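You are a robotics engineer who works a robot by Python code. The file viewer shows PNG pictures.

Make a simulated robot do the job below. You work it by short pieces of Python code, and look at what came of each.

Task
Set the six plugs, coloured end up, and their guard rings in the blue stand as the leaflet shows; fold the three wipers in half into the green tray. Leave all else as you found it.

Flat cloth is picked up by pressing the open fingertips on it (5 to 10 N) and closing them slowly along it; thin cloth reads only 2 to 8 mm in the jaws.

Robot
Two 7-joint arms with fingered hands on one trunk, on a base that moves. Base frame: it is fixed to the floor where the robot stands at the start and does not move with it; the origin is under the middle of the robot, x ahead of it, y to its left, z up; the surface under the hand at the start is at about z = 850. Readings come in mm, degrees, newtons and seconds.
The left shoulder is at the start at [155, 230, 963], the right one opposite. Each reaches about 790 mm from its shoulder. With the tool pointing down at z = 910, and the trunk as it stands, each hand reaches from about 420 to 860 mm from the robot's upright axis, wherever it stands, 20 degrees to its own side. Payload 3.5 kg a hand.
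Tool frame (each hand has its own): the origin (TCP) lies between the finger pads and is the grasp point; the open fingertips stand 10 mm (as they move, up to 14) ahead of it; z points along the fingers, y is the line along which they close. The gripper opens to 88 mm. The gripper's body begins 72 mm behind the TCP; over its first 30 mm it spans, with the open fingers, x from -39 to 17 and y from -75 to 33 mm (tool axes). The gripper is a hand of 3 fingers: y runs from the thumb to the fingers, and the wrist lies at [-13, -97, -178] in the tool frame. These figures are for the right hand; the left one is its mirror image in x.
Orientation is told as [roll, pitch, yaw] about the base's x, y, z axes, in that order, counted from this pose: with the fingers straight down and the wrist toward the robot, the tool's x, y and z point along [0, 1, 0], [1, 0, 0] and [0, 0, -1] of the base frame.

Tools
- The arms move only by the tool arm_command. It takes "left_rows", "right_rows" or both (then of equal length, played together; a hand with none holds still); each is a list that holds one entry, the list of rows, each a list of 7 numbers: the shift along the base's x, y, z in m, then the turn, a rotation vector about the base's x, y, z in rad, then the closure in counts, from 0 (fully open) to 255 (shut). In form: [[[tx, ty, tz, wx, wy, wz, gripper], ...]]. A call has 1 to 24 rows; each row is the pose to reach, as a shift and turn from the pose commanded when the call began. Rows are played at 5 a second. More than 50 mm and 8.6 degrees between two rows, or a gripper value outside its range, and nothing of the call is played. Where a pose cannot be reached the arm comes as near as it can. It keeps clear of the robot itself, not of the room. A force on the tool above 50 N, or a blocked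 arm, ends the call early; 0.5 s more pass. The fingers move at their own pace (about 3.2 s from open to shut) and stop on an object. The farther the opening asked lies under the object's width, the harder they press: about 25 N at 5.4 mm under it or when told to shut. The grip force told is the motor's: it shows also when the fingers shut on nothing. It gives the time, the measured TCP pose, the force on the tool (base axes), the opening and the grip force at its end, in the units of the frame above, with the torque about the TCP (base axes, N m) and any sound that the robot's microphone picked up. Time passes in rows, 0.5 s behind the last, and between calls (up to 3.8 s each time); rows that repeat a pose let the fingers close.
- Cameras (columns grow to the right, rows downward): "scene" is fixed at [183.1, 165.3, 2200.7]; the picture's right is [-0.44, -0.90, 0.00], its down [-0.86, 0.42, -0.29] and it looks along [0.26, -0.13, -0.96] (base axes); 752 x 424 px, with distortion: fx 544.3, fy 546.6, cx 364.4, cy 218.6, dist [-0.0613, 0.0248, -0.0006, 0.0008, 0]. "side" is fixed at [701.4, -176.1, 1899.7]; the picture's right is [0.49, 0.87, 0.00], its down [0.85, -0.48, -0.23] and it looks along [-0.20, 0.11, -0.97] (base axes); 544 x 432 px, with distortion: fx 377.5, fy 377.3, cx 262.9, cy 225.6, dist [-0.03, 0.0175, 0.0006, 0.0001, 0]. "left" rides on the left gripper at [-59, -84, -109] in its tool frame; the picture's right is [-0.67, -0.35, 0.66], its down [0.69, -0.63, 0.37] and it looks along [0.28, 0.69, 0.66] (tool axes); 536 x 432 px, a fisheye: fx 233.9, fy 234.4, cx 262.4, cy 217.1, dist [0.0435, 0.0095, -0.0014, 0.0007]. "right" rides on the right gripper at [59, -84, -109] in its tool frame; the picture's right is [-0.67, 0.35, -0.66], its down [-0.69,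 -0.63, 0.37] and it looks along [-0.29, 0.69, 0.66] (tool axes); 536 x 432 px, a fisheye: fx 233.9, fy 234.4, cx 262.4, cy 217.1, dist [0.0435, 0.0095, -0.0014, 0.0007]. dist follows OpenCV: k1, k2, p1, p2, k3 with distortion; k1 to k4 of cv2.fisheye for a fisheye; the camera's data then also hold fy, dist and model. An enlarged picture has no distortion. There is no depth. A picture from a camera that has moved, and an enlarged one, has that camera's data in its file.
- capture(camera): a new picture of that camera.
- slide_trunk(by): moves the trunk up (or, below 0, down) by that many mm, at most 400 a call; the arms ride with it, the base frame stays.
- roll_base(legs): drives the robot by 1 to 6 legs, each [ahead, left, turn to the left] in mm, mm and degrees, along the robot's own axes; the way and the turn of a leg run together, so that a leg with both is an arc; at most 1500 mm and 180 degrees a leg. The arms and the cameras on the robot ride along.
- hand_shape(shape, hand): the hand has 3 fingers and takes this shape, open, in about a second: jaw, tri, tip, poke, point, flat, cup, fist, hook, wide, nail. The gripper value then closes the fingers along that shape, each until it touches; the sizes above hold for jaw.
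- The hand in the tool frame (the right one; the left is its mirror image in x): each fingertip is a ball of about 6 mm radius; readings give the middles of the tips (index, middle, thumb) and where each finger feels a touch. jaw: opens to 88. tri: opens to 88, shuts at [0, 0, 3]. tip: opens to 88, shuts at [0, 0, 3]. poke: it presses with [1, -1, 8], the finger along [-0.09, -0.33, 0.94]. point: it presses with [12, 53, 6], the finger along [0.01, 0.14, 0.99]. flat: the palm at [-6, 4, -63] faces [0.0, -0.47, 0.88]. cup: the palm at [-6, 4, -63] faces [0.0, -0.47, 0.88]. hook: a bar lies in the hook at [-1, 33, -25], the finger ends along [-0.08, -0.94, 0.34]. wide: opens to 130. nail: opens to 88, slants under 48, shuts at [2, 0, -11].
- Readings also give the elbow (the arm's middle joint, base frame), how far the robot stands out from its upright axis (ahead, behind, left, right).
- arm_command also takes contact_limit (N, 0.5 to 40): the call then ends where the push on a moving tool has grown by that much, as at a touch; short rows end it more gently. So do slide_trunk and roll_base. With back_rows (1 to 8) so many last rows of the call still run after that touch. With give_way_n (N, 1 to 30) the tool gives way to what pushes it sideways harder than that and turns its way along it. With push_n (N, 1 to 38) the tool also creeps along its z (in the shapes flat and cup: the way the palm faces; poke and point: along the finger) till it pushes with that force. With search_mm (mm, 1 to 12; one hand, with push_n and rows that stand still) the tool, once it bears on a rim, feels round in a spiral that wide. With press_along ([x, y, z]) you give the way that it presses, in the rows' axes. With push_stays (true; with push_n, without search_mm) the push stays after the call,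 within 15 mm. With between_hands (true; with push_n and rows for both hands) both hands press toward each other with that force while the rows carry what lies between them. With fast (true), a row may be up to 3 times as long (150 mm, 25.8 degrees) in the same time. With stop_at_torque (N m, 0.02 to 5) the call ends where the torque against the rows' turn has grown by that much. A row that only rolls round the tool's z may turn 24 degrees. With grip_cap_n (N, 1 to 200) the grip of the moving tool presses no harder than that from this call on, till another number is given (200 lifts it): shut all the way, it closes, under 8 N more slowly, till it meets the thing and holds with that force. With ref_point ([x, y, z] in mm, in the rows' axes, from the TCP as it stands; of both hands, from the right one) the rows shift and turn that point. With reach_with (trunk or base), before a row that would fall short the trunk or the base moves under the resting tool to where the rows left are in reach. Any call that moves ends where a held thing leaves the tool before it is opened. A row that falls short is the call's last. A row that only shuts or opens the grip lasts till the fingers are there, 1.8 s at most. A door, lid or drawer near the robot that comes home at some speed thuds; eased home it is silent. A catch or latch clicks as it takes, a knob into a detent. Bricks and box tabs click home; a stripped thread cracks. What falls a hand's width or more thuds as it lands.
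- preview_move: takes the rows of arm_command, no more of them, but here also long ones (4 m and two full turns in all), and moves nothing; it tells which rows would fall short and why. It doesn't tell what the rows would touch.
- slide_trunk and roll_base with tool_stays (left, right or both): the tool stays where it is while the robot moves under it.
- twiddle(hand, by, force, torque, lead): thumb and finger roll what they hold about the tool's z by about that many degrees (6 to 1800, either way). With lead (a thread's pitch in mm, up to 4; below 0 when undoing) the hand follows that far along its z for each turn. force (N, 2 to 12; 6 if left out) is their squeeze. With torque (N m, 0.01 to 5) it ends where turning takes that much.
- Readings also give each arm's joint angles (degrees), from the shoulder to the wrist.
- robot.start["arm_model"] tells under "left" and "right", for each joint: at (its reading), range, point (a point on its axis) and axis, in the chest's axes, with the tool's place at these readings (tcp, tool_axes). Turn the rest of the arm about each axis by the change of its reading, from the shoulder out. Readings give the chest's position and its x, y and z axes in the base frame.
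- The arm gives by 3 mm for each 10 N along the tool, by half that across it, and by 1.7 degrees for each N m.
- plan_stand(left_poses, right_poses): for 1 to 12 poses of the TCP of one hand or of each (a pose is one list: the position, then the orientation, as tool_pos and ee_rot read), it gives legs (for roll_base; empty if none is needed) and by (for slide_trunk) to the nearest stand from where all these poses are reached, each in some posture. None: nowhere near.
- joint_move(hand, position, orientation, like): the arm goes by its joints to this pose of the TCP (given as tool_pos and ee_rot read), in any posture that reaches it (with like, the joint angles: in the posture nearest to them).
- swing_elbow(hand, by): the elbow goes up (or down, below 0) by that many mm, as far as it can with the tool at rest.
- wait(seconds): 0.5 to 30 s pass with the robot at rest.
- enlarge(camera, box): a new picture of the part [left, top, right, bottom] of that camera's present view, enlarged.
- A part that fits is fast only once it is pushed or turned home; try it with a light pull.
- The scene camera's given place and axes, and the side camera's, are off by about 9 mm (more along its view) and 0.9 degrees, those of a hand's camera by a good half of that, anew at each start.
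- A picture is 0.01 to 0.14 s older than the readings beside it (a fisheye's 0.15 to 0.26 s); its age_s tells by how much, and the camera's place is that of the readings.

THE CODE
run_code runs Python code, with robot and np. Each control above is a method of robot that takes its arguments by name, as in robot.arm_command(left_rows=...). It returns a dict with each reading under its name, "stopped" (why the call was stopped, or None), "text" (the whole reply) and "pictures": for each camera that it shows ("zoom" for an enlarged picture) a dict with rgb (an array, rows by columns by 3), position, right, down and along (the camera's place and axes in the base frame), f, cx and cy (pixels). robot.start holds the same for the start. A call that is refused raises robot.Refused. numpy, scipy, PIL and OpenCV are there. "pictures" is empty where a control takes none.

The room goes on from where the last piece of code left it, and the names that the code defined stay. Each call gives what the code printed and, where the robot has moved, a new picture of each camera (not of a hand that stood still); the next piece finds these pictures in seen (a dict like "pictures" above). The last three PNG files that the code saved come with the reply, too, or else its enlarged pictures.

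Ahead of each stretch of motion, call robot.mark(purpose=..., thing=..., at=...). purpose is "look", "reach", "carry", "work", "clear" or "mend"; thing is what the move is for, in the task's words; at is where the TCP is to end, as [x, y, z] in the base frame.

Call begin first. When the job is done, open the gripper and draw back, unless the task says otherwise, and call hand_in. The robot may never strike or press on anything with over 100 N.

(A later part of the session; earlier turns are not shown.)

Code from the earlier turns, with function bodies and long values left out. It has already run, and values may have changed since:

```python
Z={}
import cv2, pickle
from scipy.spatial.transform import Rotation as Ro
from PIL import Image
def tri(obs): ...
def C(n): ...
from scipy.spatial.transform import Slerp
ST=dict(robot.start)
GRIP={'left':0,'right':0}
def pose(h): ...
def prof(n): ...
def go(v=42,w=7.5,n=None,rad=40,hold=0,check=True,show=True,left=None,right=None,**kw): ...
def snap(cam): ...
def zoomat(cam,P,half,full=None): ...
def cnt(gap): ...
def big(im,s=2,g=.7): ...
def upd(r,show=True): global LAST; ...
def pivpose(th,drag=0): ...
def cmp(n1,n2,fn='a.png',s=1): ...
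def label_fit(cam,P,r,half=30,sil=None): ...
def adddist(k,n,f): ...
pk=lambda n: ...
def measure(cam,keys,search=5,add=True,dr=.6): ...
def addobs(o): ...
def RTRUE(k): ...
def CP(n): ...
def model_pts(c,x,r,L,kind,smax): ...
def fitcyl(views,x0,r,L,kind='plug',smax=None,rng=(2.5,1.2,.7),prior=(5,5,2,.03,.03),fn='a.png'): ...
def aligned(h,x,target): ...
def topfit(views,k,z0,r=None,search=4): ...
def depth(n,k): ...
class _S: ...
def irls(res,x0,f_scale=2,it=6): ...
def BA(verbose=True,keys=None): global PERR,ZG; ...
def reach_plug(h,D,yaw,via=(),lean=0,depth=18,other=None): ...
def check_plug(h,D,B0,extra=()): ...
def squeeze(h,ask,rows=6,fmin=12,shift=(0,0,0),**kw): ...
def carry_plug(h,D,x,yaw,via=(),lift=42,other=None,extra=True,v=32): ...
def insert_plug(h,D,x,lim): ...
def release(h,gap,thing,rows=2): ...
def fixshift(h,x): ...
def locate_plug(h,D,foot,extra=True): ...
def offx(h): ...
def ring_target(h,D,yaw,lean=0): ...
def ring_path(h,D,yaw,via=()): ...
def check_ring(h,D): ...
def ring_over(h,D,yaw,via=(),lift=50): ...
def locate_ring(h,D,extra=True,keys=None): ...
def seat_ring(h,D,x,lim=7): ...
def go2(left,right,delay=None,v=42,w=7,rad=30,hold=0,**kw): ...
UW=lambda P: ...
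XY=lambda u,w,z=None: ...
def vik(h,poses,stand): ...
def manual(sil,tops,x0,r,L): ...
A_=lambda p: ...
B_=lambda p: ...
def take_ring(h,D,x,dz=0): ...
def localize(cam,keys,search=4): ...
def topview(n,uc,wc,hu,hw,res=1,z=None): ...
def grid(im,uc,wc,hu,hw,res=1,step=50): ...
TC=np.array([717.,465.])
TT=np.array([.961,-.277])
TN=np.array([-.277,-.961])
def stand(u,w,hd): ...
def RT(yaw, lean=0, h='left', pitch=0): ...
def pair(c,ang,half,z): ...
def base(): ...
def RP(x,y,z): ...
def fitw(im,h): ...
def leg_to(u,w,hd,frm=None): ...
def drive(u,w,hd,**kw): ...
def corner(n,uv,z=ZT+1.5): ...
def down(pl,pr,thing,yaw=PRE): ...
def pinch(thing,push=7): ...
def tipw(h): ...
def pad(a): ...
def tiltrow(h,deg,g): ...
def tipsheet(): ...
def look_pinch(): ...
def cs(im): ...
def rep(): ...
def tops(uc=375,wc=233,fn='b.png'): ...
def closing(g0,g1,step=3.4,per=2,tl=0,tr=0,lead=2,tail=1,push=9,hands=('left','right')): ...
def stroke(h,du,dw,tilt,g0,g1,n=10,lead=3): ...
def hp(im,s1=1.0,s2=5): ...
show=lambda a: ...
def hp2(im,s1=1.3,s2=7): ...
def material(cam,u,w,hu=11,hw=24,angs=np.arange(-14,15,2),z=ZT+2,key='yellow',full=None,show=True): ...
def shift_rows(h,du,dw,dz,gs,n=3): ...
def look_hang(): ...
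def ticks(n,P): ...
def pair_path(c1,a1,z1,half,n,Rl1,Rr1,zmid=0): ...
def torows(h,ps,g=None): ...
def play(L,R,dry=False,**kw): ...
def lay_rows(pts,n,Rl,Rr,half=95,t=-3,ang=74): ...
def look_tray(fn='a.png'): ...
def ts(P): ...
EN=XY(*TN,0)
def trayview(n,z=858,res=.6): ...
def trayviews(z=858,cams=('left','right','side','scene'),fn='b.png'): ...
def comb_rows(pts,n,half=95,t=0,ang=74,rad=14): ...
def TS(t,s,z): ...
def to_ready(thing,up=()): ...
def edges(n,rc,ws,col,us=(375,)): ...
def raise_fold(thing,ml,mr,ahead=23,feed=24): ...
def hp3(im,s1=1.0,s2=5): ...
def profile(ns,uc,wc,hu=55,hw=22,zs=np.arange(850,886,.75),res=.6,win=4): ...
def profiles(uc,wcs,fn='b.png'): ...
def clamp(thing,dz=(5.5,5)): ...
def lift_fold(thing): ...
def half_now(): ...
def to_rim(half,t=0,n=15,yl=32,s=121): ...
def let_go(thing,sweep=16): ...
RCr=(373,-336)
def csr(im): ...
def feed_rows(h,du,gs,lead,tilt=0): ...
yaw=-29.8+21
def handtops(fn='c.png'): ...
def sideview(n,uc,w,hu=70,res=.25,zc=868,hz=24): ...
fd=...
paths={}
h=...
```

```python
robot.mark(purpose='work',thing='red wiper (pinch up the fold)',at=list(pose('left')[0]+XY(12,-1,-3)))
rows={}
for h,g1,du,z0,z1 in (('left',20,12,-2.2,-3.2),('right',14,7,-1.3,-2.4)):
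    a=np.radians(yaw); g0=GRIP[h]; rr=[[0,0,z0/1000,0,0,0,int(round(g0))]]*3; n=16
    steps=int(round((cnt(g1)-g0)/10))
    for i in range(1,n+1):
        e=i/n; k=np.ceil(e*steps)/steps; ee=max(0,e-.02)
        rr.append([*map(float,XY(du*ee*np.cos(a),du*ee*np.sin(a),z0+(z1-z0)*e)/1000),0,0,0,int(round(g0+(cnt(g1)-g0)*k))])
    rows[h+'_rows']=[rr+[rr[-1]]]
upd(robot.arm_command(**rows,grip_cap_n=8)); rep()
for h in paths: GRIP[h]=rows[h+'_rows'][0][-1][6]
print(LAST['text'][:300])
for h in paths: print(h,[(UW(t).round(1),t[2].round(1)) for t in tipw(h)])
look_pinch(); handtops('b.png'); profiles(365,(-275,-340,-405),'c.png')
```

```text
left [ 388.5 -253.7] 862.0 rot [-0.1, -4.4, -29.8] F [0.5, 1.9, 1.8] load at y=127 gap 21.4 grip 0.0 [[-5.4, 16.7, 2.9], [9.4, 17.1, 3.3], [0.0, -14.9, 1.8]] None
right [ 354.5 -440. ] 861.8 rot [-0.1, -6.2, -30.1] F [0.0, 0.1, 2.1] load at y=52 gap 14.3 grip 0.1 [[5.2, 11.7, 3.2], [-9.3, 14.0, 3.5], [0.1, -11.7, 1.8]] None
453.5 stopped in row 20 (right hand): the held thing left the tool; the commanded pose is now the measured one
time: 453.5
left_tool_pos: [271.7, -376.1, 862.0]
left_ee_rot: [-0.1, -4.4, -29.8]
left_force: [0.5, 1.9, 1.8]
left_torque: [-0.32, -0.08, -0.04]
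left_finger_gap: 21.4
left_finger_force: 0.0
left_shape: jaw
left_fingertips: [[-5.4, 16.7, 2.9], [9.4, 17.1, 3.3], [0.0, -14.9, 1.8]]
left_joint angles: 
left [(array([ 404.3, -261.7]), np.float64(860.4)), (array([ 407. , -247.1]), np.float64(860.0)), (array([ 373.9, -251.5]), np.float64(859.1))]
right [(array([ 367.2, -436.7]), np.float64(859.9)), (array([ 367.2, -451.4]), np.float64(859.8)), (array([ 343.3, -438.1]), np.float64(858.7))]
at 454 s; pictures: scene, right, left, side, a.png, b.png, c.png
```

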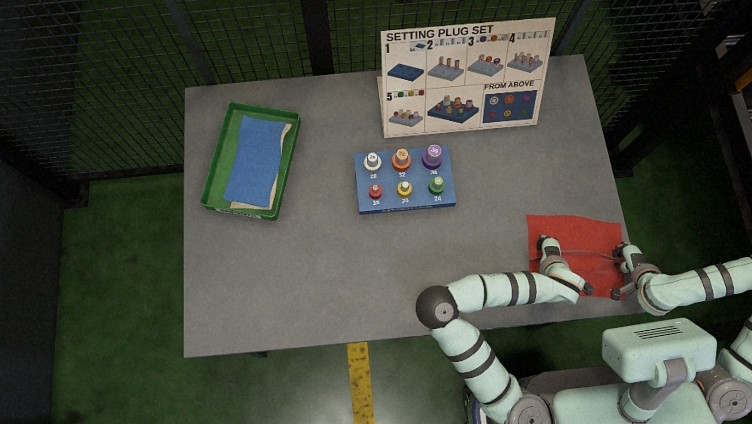

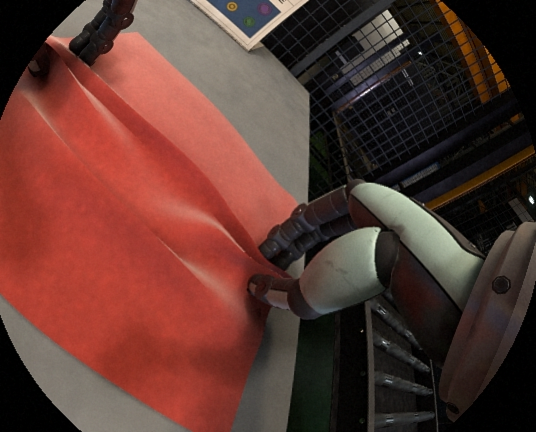

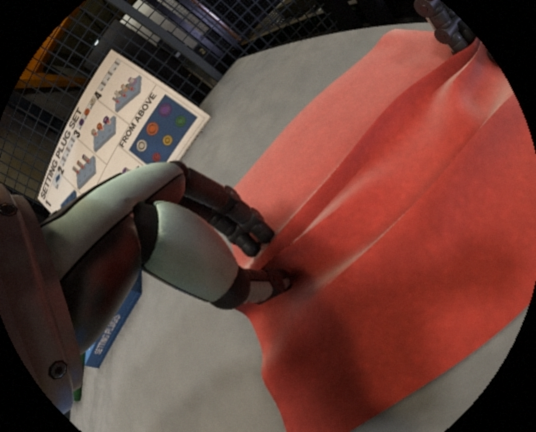

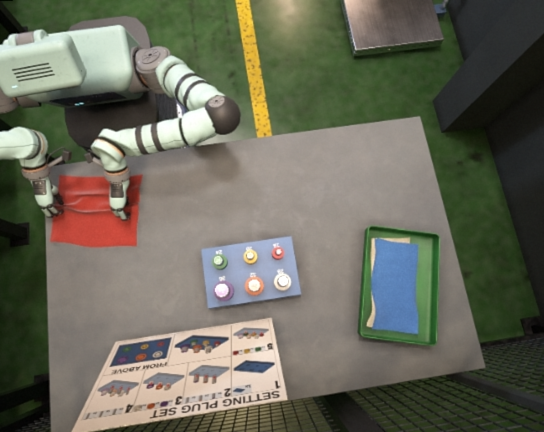

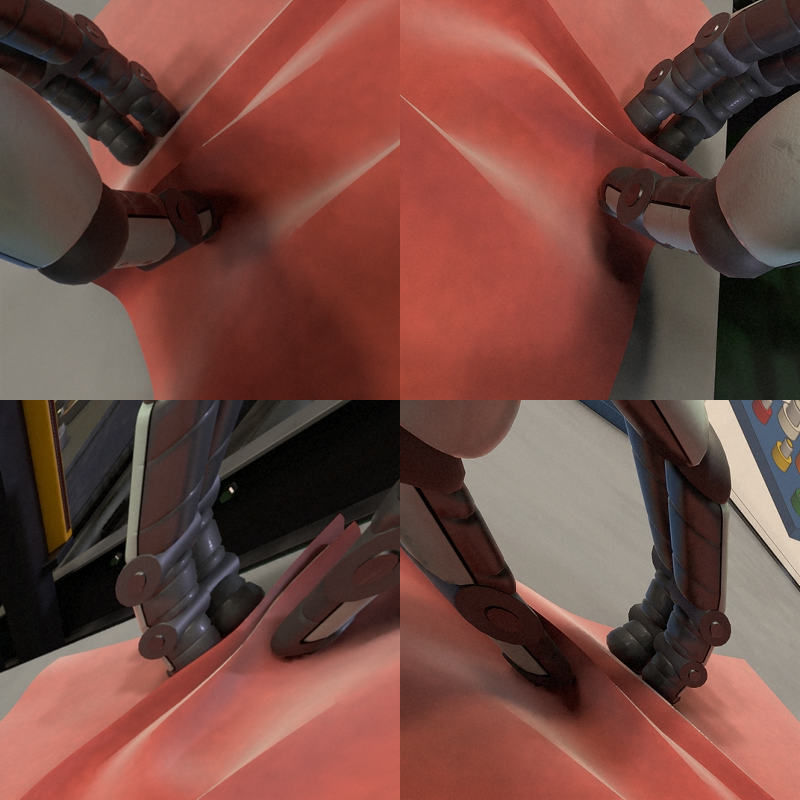

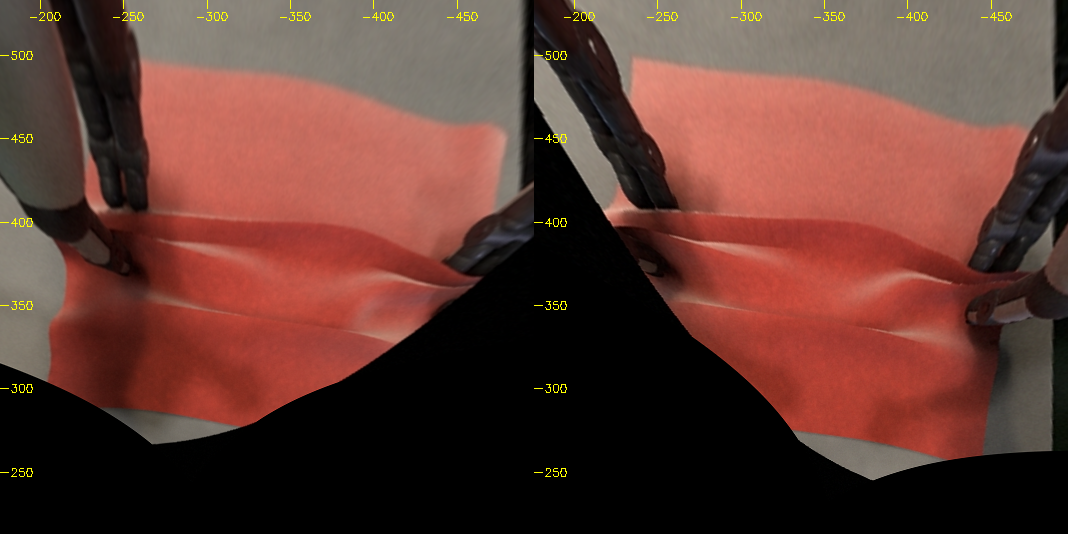

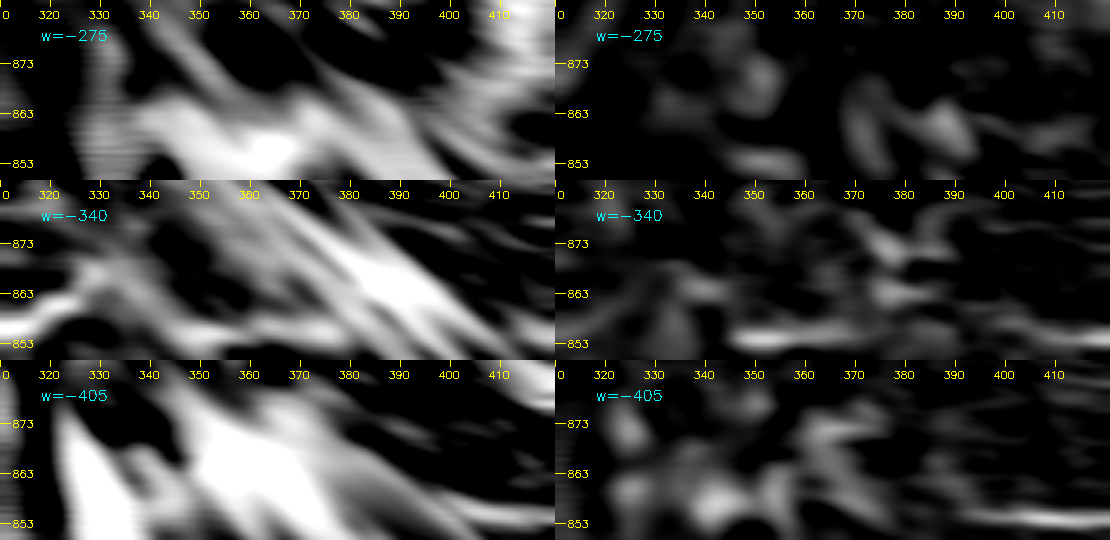

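```python
robot.mark(purpose='reach',thing='red wiper',at=list(pose('left')[0]+[0,0,2]))
gl=[cnt(17.5),cnt(14),cnt(14),255,255,255]; gr=[GRIP['right']]*3+[255]*3
rl=[[*map(float,XY(du,0,dz)/1000),0,0,0,int(round(x))] for x,du,dz in zip(gl,(.5,1,1,1,1,1),(-.3,-.3,1,2,2,2))]
rr=[[*map(float,XY(du,0,dz)/1000),0,0,0,int(round(x))] for x,du,dz in zip(gr,(0,.7,1.5,1.5,1.5,1.5),(0,.3,1.2,2,2,2))]
upd(robot.arm_command(left_rows=[rl],right_rows=[rr],grip_cap_n=8)); GRIP['left']=GRIP['right']=255; rep()
for h in paths: print(h,[(UW(t).round(1),t[2].round(1)) for t in tipw(h)])
look_pinch(); handtops('b.png')
```

```text
left [ 389.2 -254. ] 864.2 rot [-0.1, -4.4, -29.8] F [-0.9, 2.3, -0.6] load at y=389 gap 10.5 grip 8.1 [[-5.1, 8.1, 1.9], [9.8, 8.8, 2.1], [-0.2, -4.9, 0.2]] None
right [ 355.8 -439.6] 865.0 rot [-0.1, -6.2, -30.1] F [1.1, 1.2, 4.3] load at y=-9 gap 0.0 grip 5.8 [[6.2, 3.8, 3.6], [-10.2, 4.7, 5.2], [0.1, -10.0, 5.8]] None
455.4 None
left [(array([ 396.5, -260.3]), np.float64(862.9)), (array([ 399.5, -245.7]), np.float64(862.8)), (array([ 384.3, -253.5]), np.float64(863.6))]
right [(array([ 360.9, -434.1]), np.float64(861.8)), (array([ 359.3, -450.5]), np.float64(860.4)), (array([ 346.6, -438. ]), np.float64(858.2))]
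at 456 s; pictures: scene, right, left, side, a.png, b.png
```

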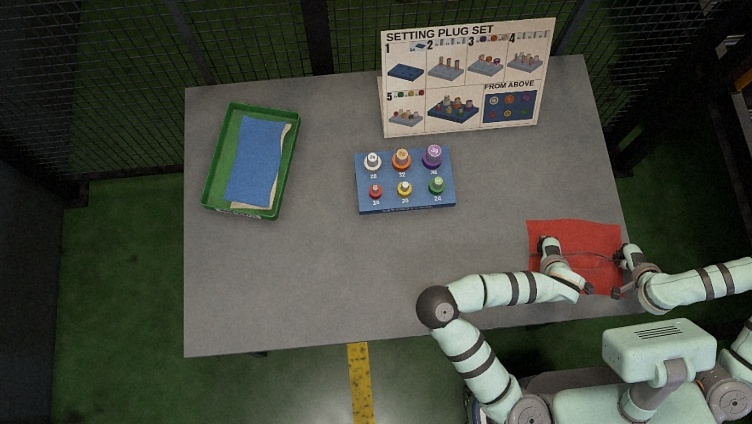

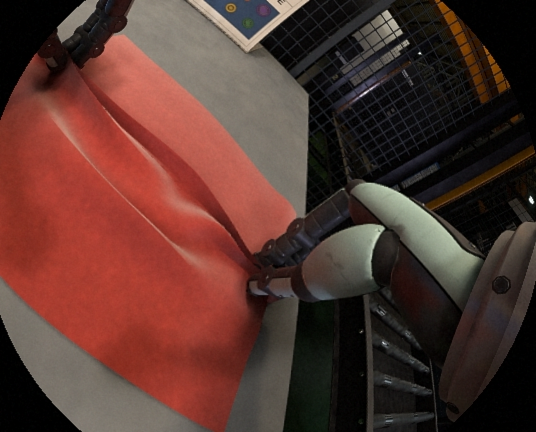

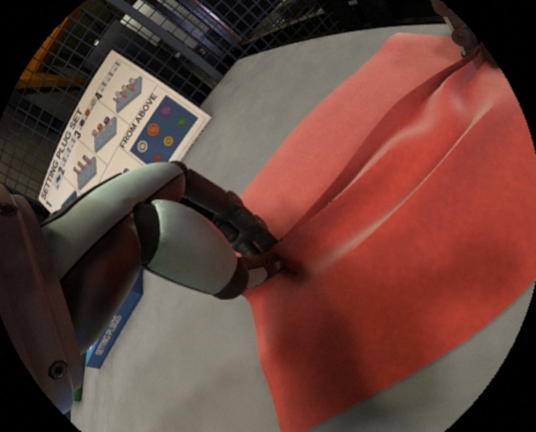

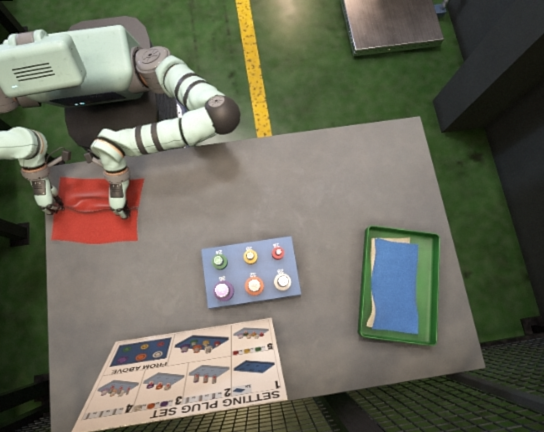

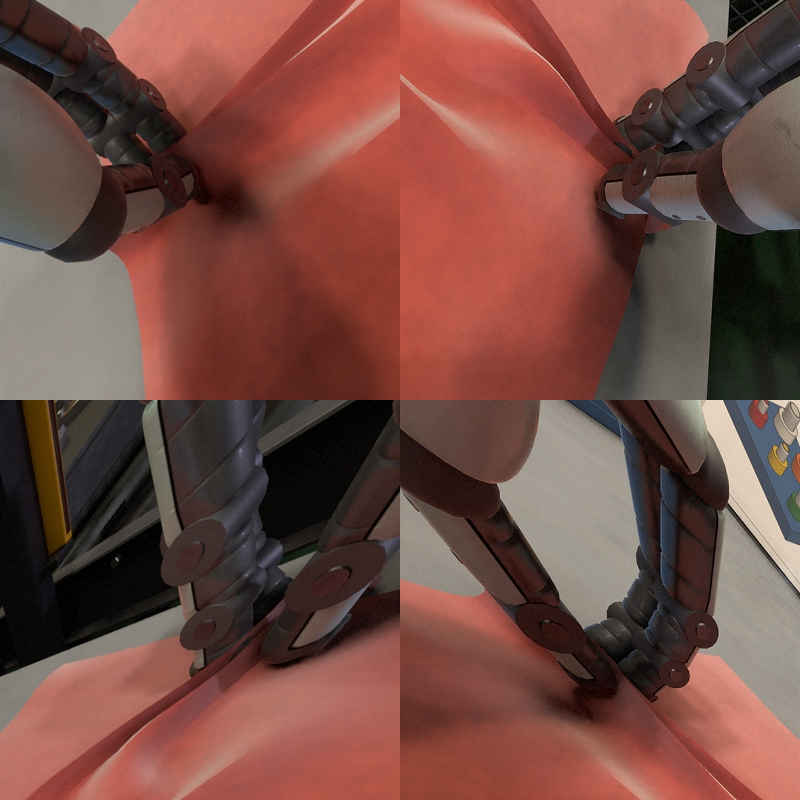

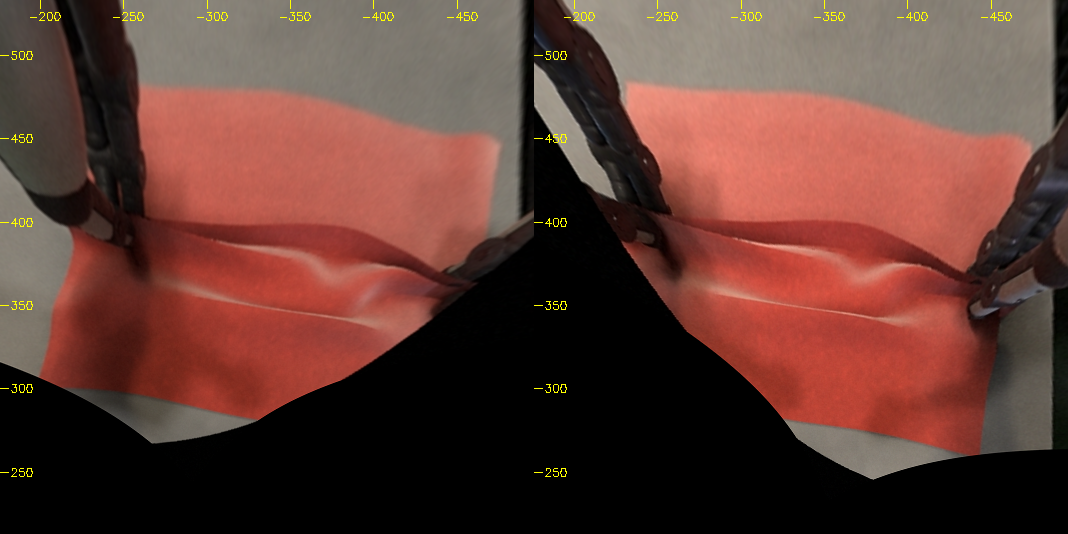

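```python
lift_fold('red wiper')
```

```text
left [ 389.6 -254. ] 1019.8 rot [-0.1, -4.4, -29.9] F [-1.2, 1.6, -1.1] load at y=102 gap 6.1 grip 7.7 [[-4.7, 7.3, 2.4], [8.7, 7.1, 2.7], [-1.4, -3.5, 1.0]] None
right [ 355.7 -439.7] 1018.6 rot [-0.1, -6.2, -30.0] F [-1.8, -0.5, -2.2] load at y=426 gap 0.0 grip 8.2 [[7.0, 0.9, 2.6], [-10.1, 5.6, 6.7], [-1.2, -9.7, 5.1]] None
458.2 None
at 459 s; pictures: scene, right, left, side, a.png
```

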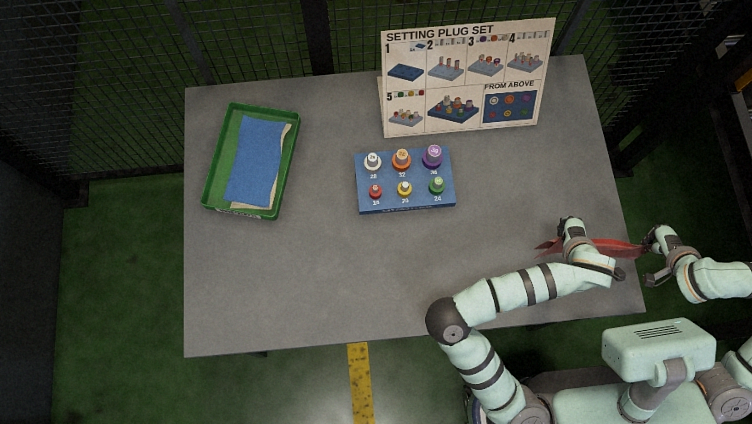

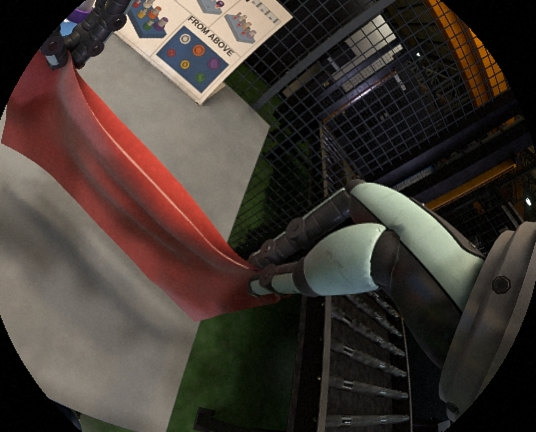

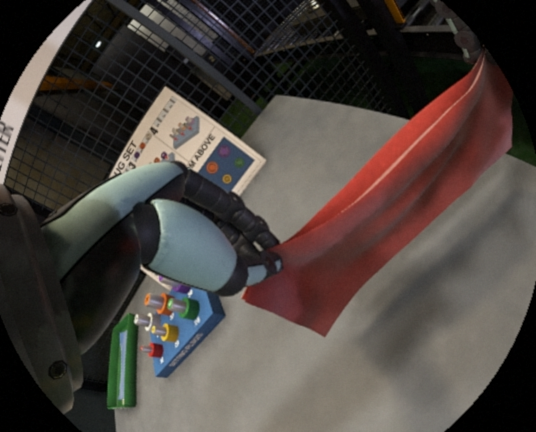

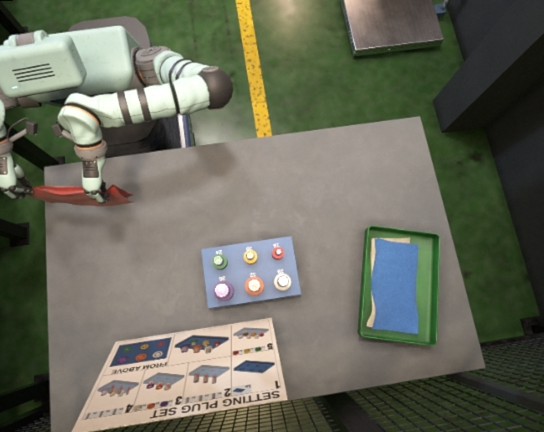

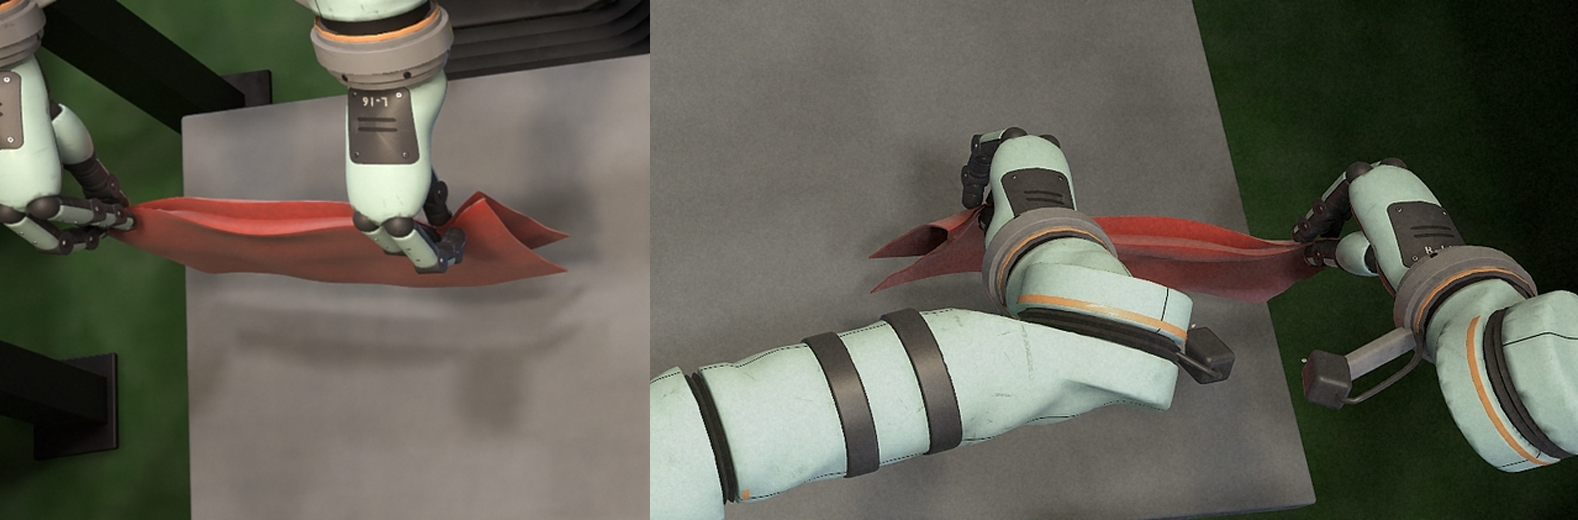

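```python
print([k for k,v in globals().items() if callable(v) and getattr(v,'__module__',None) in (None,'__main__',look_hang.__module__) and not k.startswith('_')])
l=snap('left'); r=snap('right'); s=snap('side'); c=snap('scene')
A=XY(385,-215,935); B=XY(350,-460,935)
NS=[zoomat('side',A,70,s),zoomat('scene',A,70,c),zoomat('left',A,70,l),zoomat('side',B,90,s),zoomat('scene',B,70,c),zoomat('right',B,70,r)]
ims=[cv2.resize(big(Z[n]['rgb'],1,.8),(480,480)) for n in NS]
print([Z[n]['rgb'].shape for n in NS])
Image.fromarray(np.vstack([np.hstack(ims[:3]),np.hstack(ims[3:])])).save('a.png')
```

```text
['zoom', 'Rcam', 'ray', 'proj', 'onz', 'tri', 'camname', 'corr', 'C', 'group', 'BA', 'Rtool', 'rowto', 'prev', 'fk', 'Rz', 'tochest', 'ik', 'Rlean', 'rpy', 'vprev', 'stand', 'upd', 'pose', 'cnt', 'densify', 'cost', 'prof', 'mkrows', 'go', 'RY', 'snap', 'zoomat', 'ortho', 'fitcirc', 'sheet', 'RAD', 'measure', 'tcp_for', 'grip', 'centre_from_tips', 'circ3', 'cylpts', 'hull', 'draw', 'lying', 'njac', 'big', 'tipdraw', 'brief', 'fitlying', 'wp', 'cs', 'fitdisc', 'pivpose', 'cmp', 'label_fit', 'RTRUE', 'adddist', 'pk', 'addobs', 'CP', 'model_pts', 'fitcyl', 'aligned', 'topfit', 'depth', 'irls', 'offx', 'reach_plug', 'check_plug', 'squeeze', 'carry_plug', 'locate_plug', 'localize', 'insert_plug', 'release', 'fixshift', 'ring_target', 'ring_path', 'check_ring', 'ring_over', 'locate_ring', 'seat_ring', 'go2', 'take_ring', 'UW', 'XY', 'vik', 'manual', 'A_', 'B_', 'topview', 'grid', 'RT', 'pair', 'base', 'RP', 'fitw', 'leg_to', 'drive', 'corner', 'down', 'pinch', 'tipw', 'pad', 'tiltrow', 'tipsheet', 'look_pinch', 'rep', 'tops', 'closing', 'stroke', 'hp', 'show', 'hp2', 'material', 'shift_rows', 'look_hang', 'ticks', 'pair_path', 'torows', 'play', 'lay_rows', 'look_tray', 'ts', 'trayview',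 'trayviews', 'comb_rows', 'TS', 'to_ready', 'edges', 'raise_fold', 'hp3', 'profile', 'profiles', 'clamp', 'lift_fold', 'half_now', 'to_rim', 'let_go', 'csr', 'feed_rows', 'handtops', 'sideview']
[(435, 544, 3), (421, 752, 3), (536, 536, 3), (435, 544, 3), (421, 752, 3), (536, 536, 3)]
at 460 s; pictures: a.png
```

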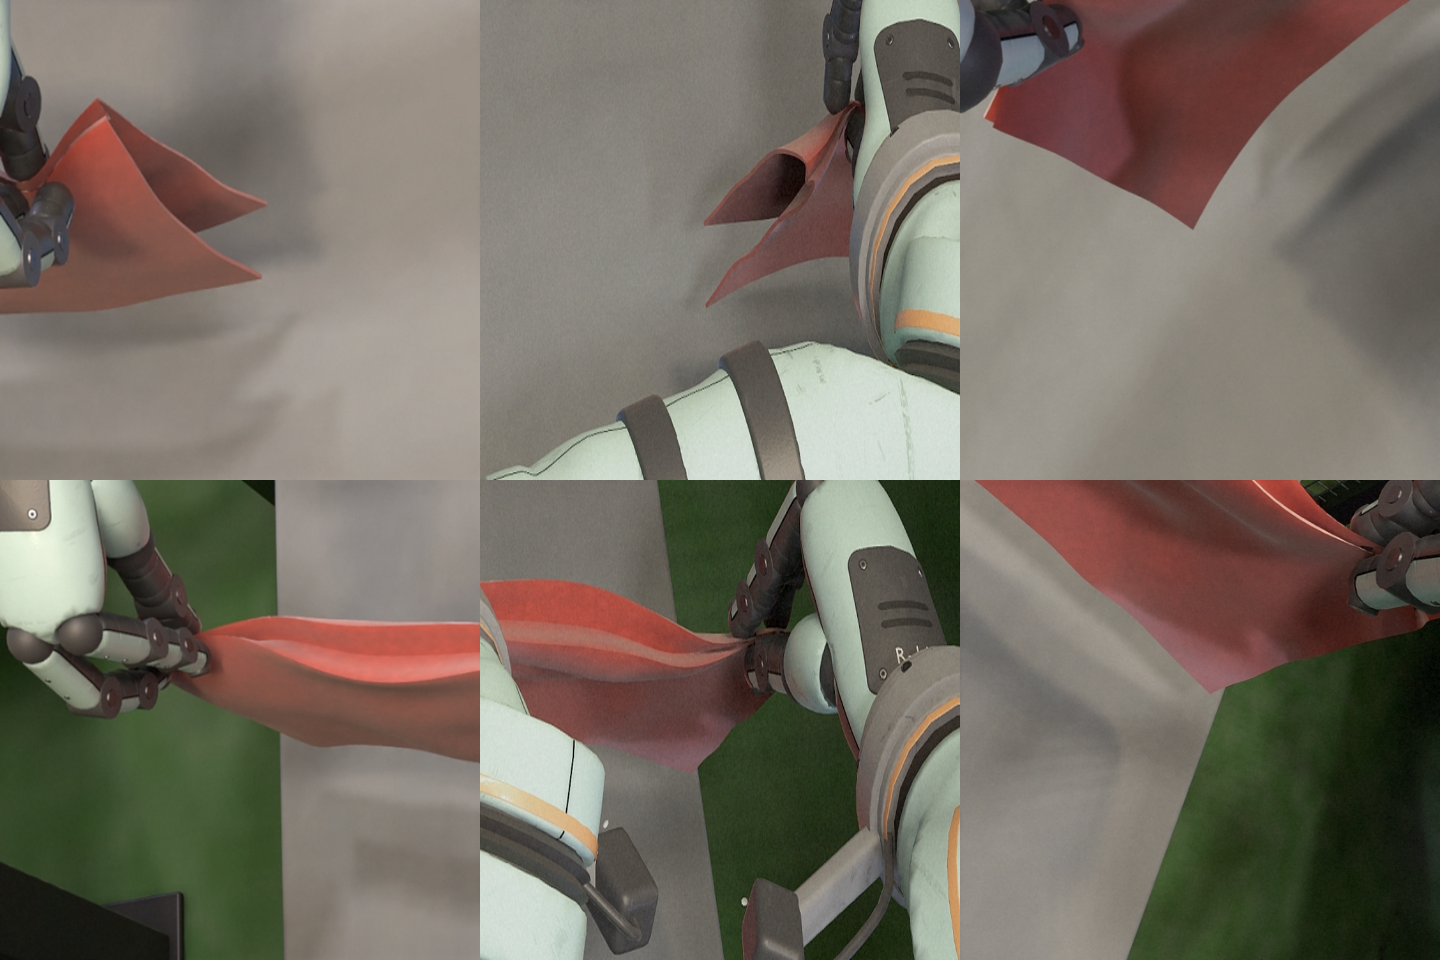

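```python
def px(i,x,y):
    n=NS[i]; H,W=Z[n]['rgb'].shape[:2]; return (C(n),((x-480*(i%3))*W/480,(y-480*(i//3))*H/480))
for nm,o in (('left near',[px(0,267,205),px(1,705,306),px(2,1194,229)]),('left near2',[px(0,267,205),px(1,705,306)]),('left far',[px(0,262,277),px(1,703,225)]),('right near',[px(4,695,771),px(5,1213,693)])):
    try:
        P=tri(o); P0=P[0] if isinstance(P,tuple) else P; print(nm,UW(P0).round(1),round(P0[2],1),P[1:] if isinstance(P,tuple) else '')
    except Exception as e: print(nm,e)
print(half_now()); print(leg_to(-3,332,21))
```

```text
left near [ 370.  -211.6] 914.4 ([0.2, 0.3, 0.4],)
left near2 [ 370.1 -211.7] 914.4 ([0.2, 0.2],)
left far [ 392. -214.] 917.8 ([0.1, 0.1],)
right near [ 340.  -458.4] 910.1 ([0.2, 0.2],)
94.42241524129744
[250.74484035354772, 629.3093778546216, 21.1]
at 460 s; pictures: none, as the robot has not moved
```

```python
print(TT,TN,TC)
robot.mark(purpose='carry',thing='red wiper',at=list(XY(*(TC-27*TN-82*TT),885)))
drive(-3,332,21); rep()
HB=half_now()-0.5; print(HB)
def to_rim2(half,t=0,n=15,yl=32,s=121,ze=975):
    L,R=to_rim(half,t,n,yl,s); fs=prof(n)[0]
    dz=[np.interp(f_,[0,.72,.86,1],[0,0,-5,ze-986]) for f_ in fs]
    return [(p+[0,0,d],r) for (p,r),d in zip(L,dz)],[(p+[0,0,d],r) for (p,r),d in zip(R,dz)]
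L,R=to_rim2(HB,9,yl=33)
play(L+[L[-1]],R+[R[-1]],dry=True)
for (a,_),(b,_) in zip(L,R): print(np.round(ts(a)),np.round(ts(b)),round(a[2]))
trayviews(868)
```

```text
[ 0.96 -0.28] [-0.28 -0.96] [717. 465.]
leg [250.7 629.3  21.1] -> stand [ -1.75 325.18] 20.1 stopped None t 463.6
left [468.26 583.06] 1019.4 gap 6.1 F [-0.6, 0.1, -0.8]
right [501.9  396.95] 1018.7 gap 0.0 F [0.6, 0.8, -1.1]
left [468.3 583.1] 1019.4 rot [-0.1, -4.4, -9.4] F [-0.6, 0.1, -0.8] load at y=328 gap 6.1 grip 8.2 [[-4.7, 7.3, 2.4], [8.7, 7.1, 2.7], [-1.4, -3.5, 1.0]] None
right [501.9 396.9] 1018.7 rot [-0.1, -6.1, -9.6] F [0.6, 0.8, -1.1] load at y=25 gap 0.0 grip 7.8 [[7.0, 0.9, 2.6], [-10.1, 5.6, 6.7], [-1.2, -9.7, 5.1]] None
463.6 None
94.06243968933967
preview: every row is in reach
left fingertips at the last pose, as now bent (base frame): [[704.0, 128.0, 973.0], [700.0, 141.0, 972.0], [691.0, 130.0, 975.0]]
right fingertips at the last pose, as now bent (base frame): [[846.0, 25.0, 973.0], [853.0, 9.0, 972.0], [838.0, 17.0, 967.0]]
[-266.  -40.] [-175.  126.] 1022
[-255.  -29.] [-150.  128.] 1026
[-241.  -17.] [-122.  130.] 1030
[-227.   -4.] [-94. 131.] 1030
[-213.   10.] [-67. 131.] 1030
[-197.   25.] [-41. 131.] 1030
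[-181.   40.] [-15. 130.] 1030
[-164.   55.] [  9. 129.] 1030
[-146.   71.] [ 33. 127.] 1030
[-126.   88.] [ 58. 125.] 1030
[-100.  109.] [ 87. 122.] 1022
[-86. 121.] [103. 121.] 1011
[-85. 121.] [103. 121.] 994
[-85. 121.] [103. 121.] 981
[-85. 121.] [103. 121.] 975
at 464 s; pictures: scene, right, left, side, b.png
```

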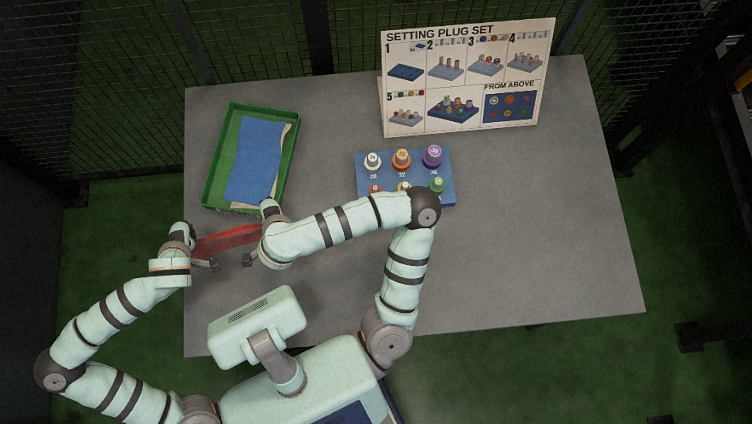

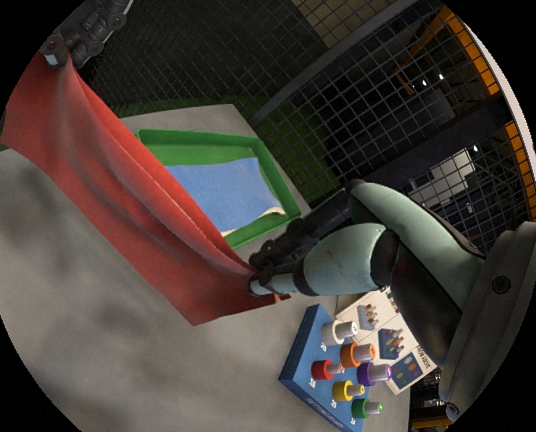

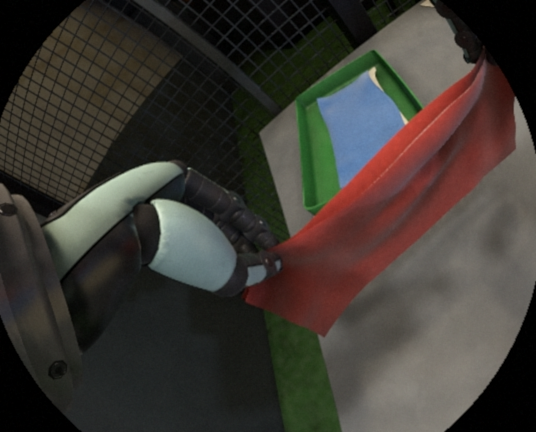

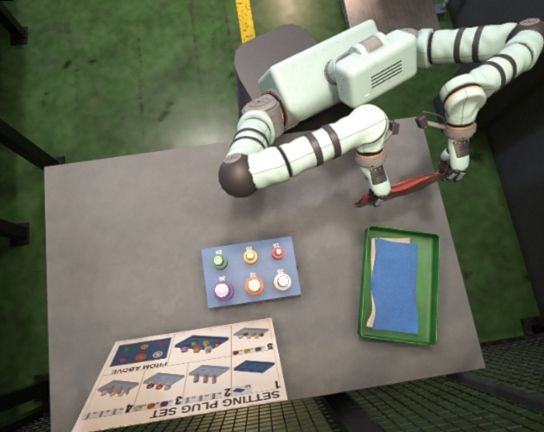

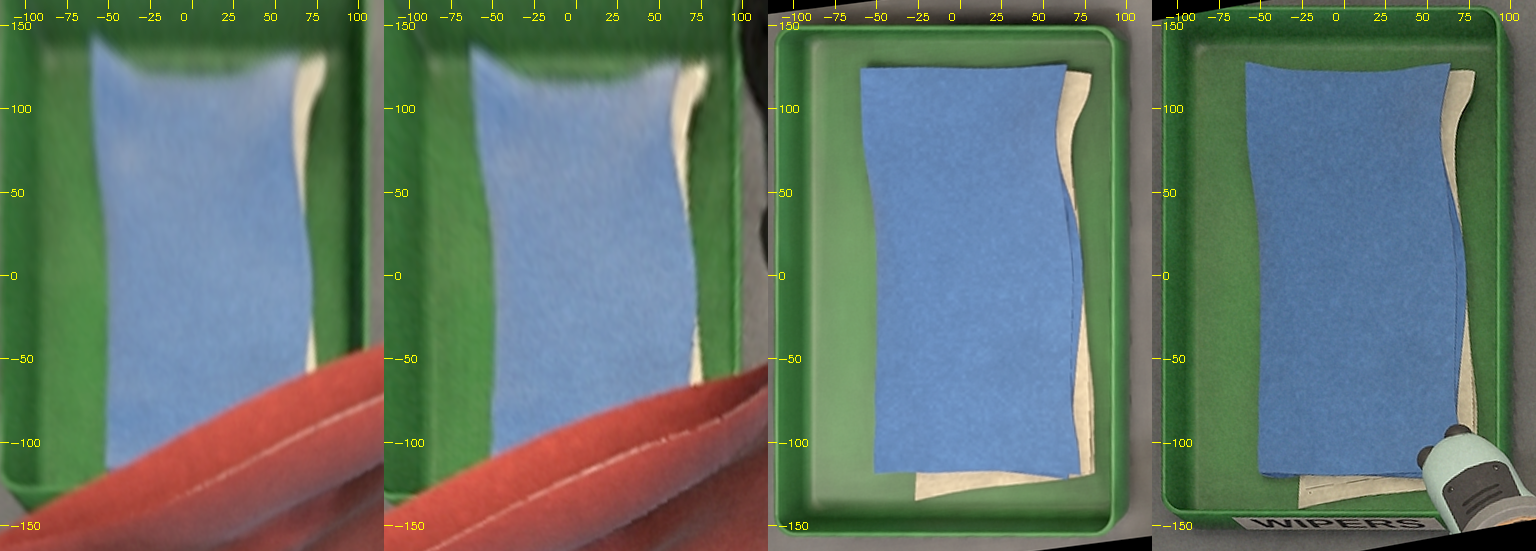

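```python
L,R=to_rim2(HB,9,yl=33)
robot.mark(purpose='carry',thing='red wiper',at=list(TS(-84,-29,883)))
ok=play(L,R); rep(); print(ST['right_elbow'] if 'right_elbow' in ST else [k for k in ST if 'elbow' in k])
L,R=comb_rows([(121,975,26,22,33),(94,950,30,20,42),(46,923,35,17,52),(-5,902,38,16,56),(-29,883,38,16,56)],14,half=HB,t=10)
if ok and LAST.get('stopped') is None and ST['left_finger_force']>4 and ST['right_finger_force']>4:
    play(L+[L[-1]]*2,R+[R[-1]]*2); rep(); print([(k,ST[k]) for k in ST if 'elbow' in k])
look_tray(); trayviews(870)
```

```text
left [601.3 371.7] 975.4 rot [-7.8, 0.0, 11.9] F [1.0, -0.2, 1.2] load at y=25 gap 6.0 grip 7.6 [[-4.7, 7.3, 2.4], [8.7, 7.1, 2.7], [-1.4, -3.5, 1.0]] None
right [782.  319.6] 974.9 rot [-0.1, -22.1, 5.0] F [-2.2, -1.1, 1.8] load at y=-60 gap 0.0 grip 7.4 [[7.0, 0.9, 2.6], [-10.1, 5.6, 6.7], [-1.2, -9.7, 5.1]] None
468.0 None
[446.0, -158.0, 1052.0]
left [644.  516.1] 883.0 rot [-8.1, 0.0, 35.1] F [-0.9, 0.4, -0.4] load at y=32 gap 6.0 grip 8.2 [[-4.7, 7.3, 2.4], [8.7, 7.1, 2.7], [-1.4, -3.5, 1.0]] None
right [825.6 465. ] 883.4 rot [0.2, -16.1, 16.8] F [-0.9, -1.5, 3.3] load at y=-70 gap 0.0 grip 8.5 [[7.0, 0.9, 2.6], [-10.1, 5.6, 6.7], [-1.2, -9.7, 5.1]] None
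471.8 None
[('left_elbow', [544.0, 479.0, 1095.0]), ('right_elbow', [545.0, -49.0, 1013.0])]
at 472 s; pictures: scene, right, left, side, a.png, b.png
```

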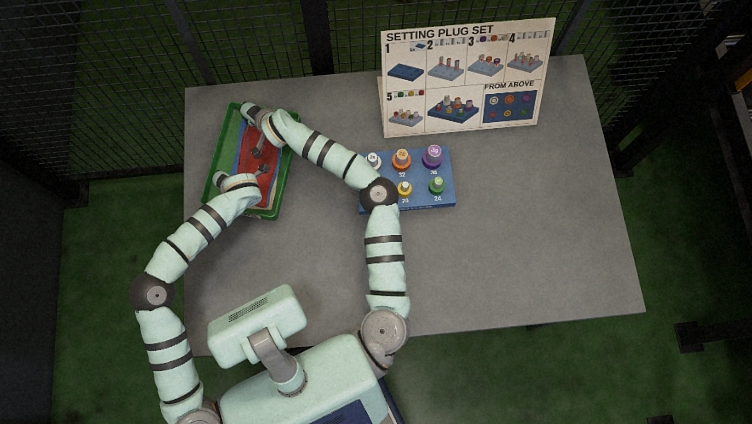

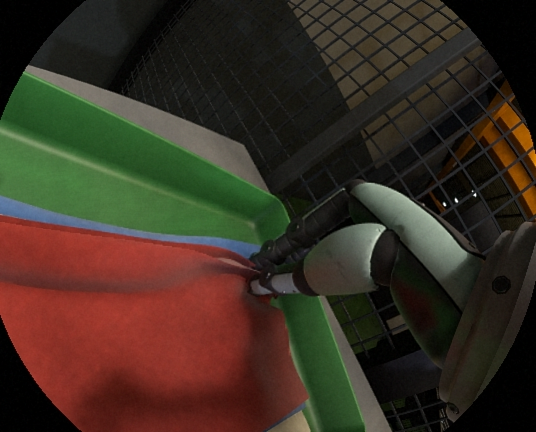

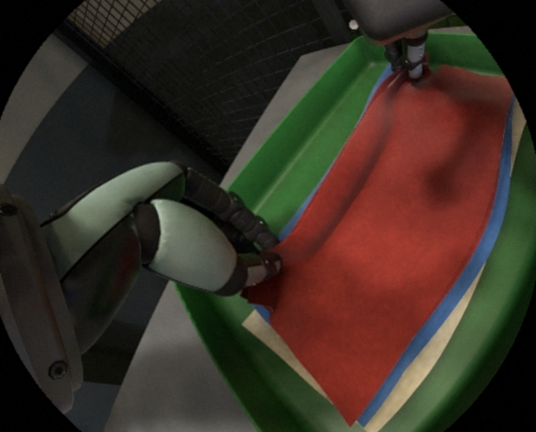

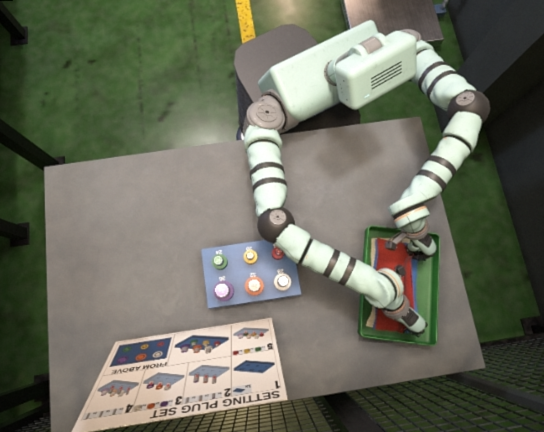

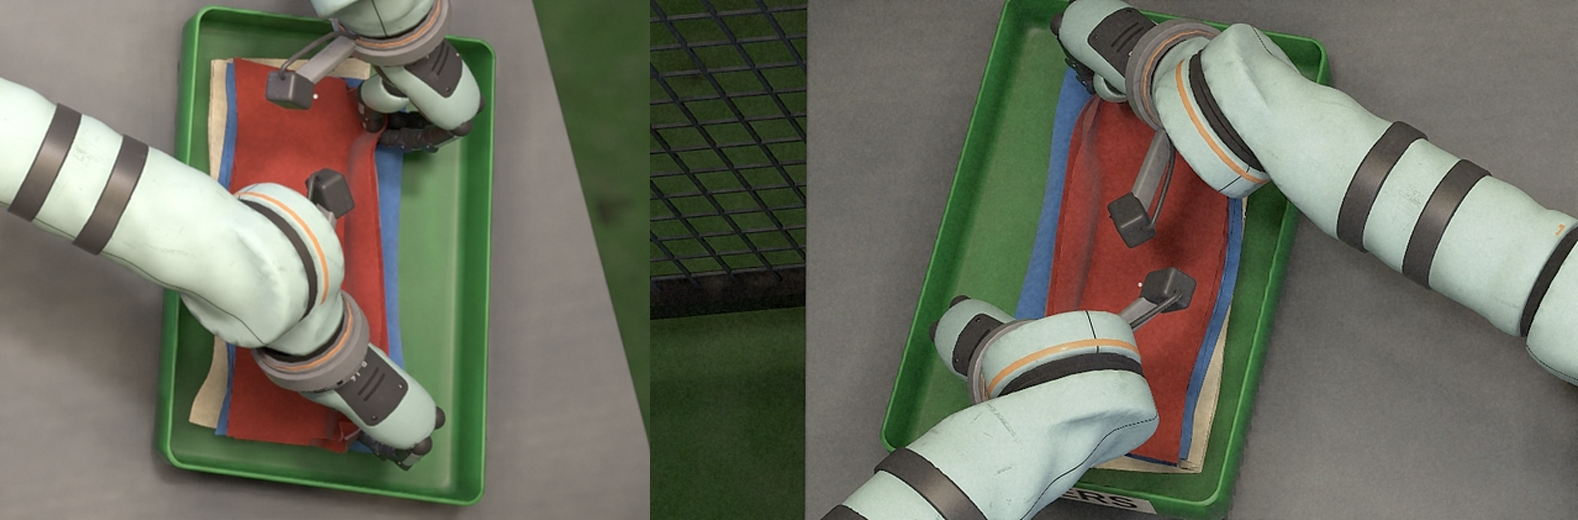

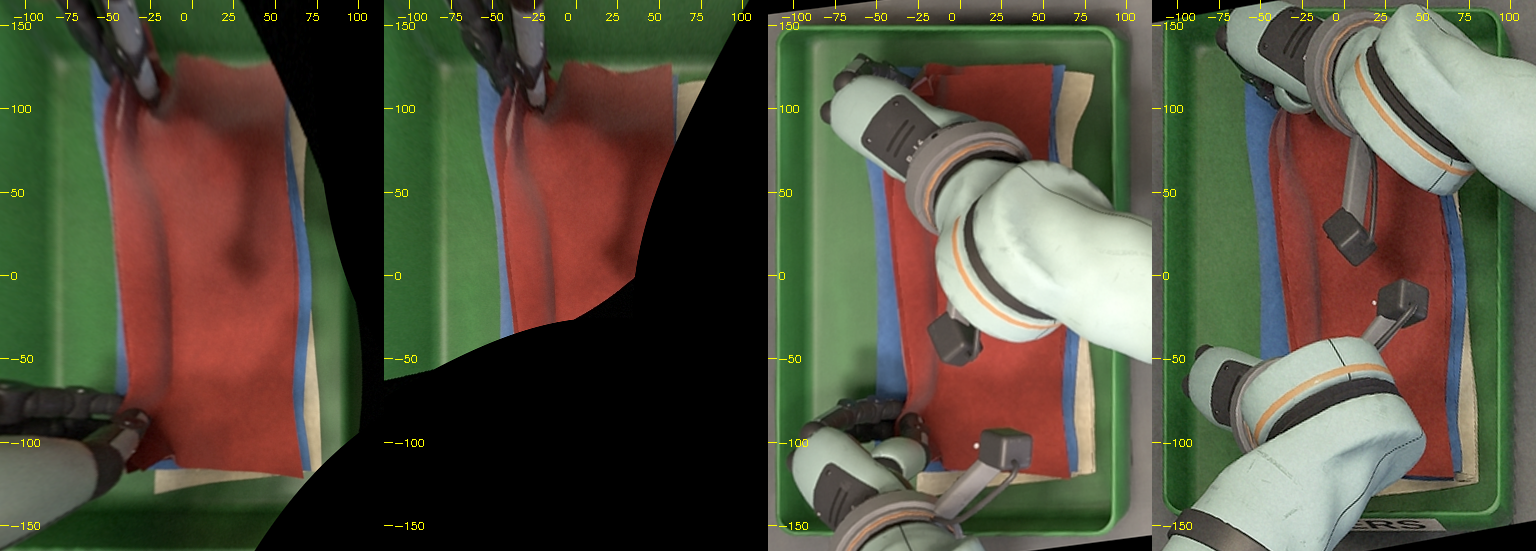

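```python
print(UW(EN))
let_go('red wiper'); look_tray(); trayviews(873)
```

```text
[-0.28 -0.96]
left [648.9 532.2] 959.1 rot [-8.0, 0.0, 25.6] F [-0.1, 0.9, -2.1] load at y=235 gap 17.3 grip 0.0 [[-5.3, 15.2, 3.2], [9.2, 15.2, 3.6], [-0.7, -15.6, 2.7]] None
right [829.7 480.1] 959.3 rot [0.3, -15.7, 4.4] F [0.2, 0.5, -2.2] load at y=173 gap 18.0 grip 0.1 [[4.7, 14.7, 3.4], [-9.5, 14.8, 2.6], [-0.6, -15.8, 2.9]] None
475.0 None
at 475 s; pictures: scene, right, left, side, a.png, b.png
```

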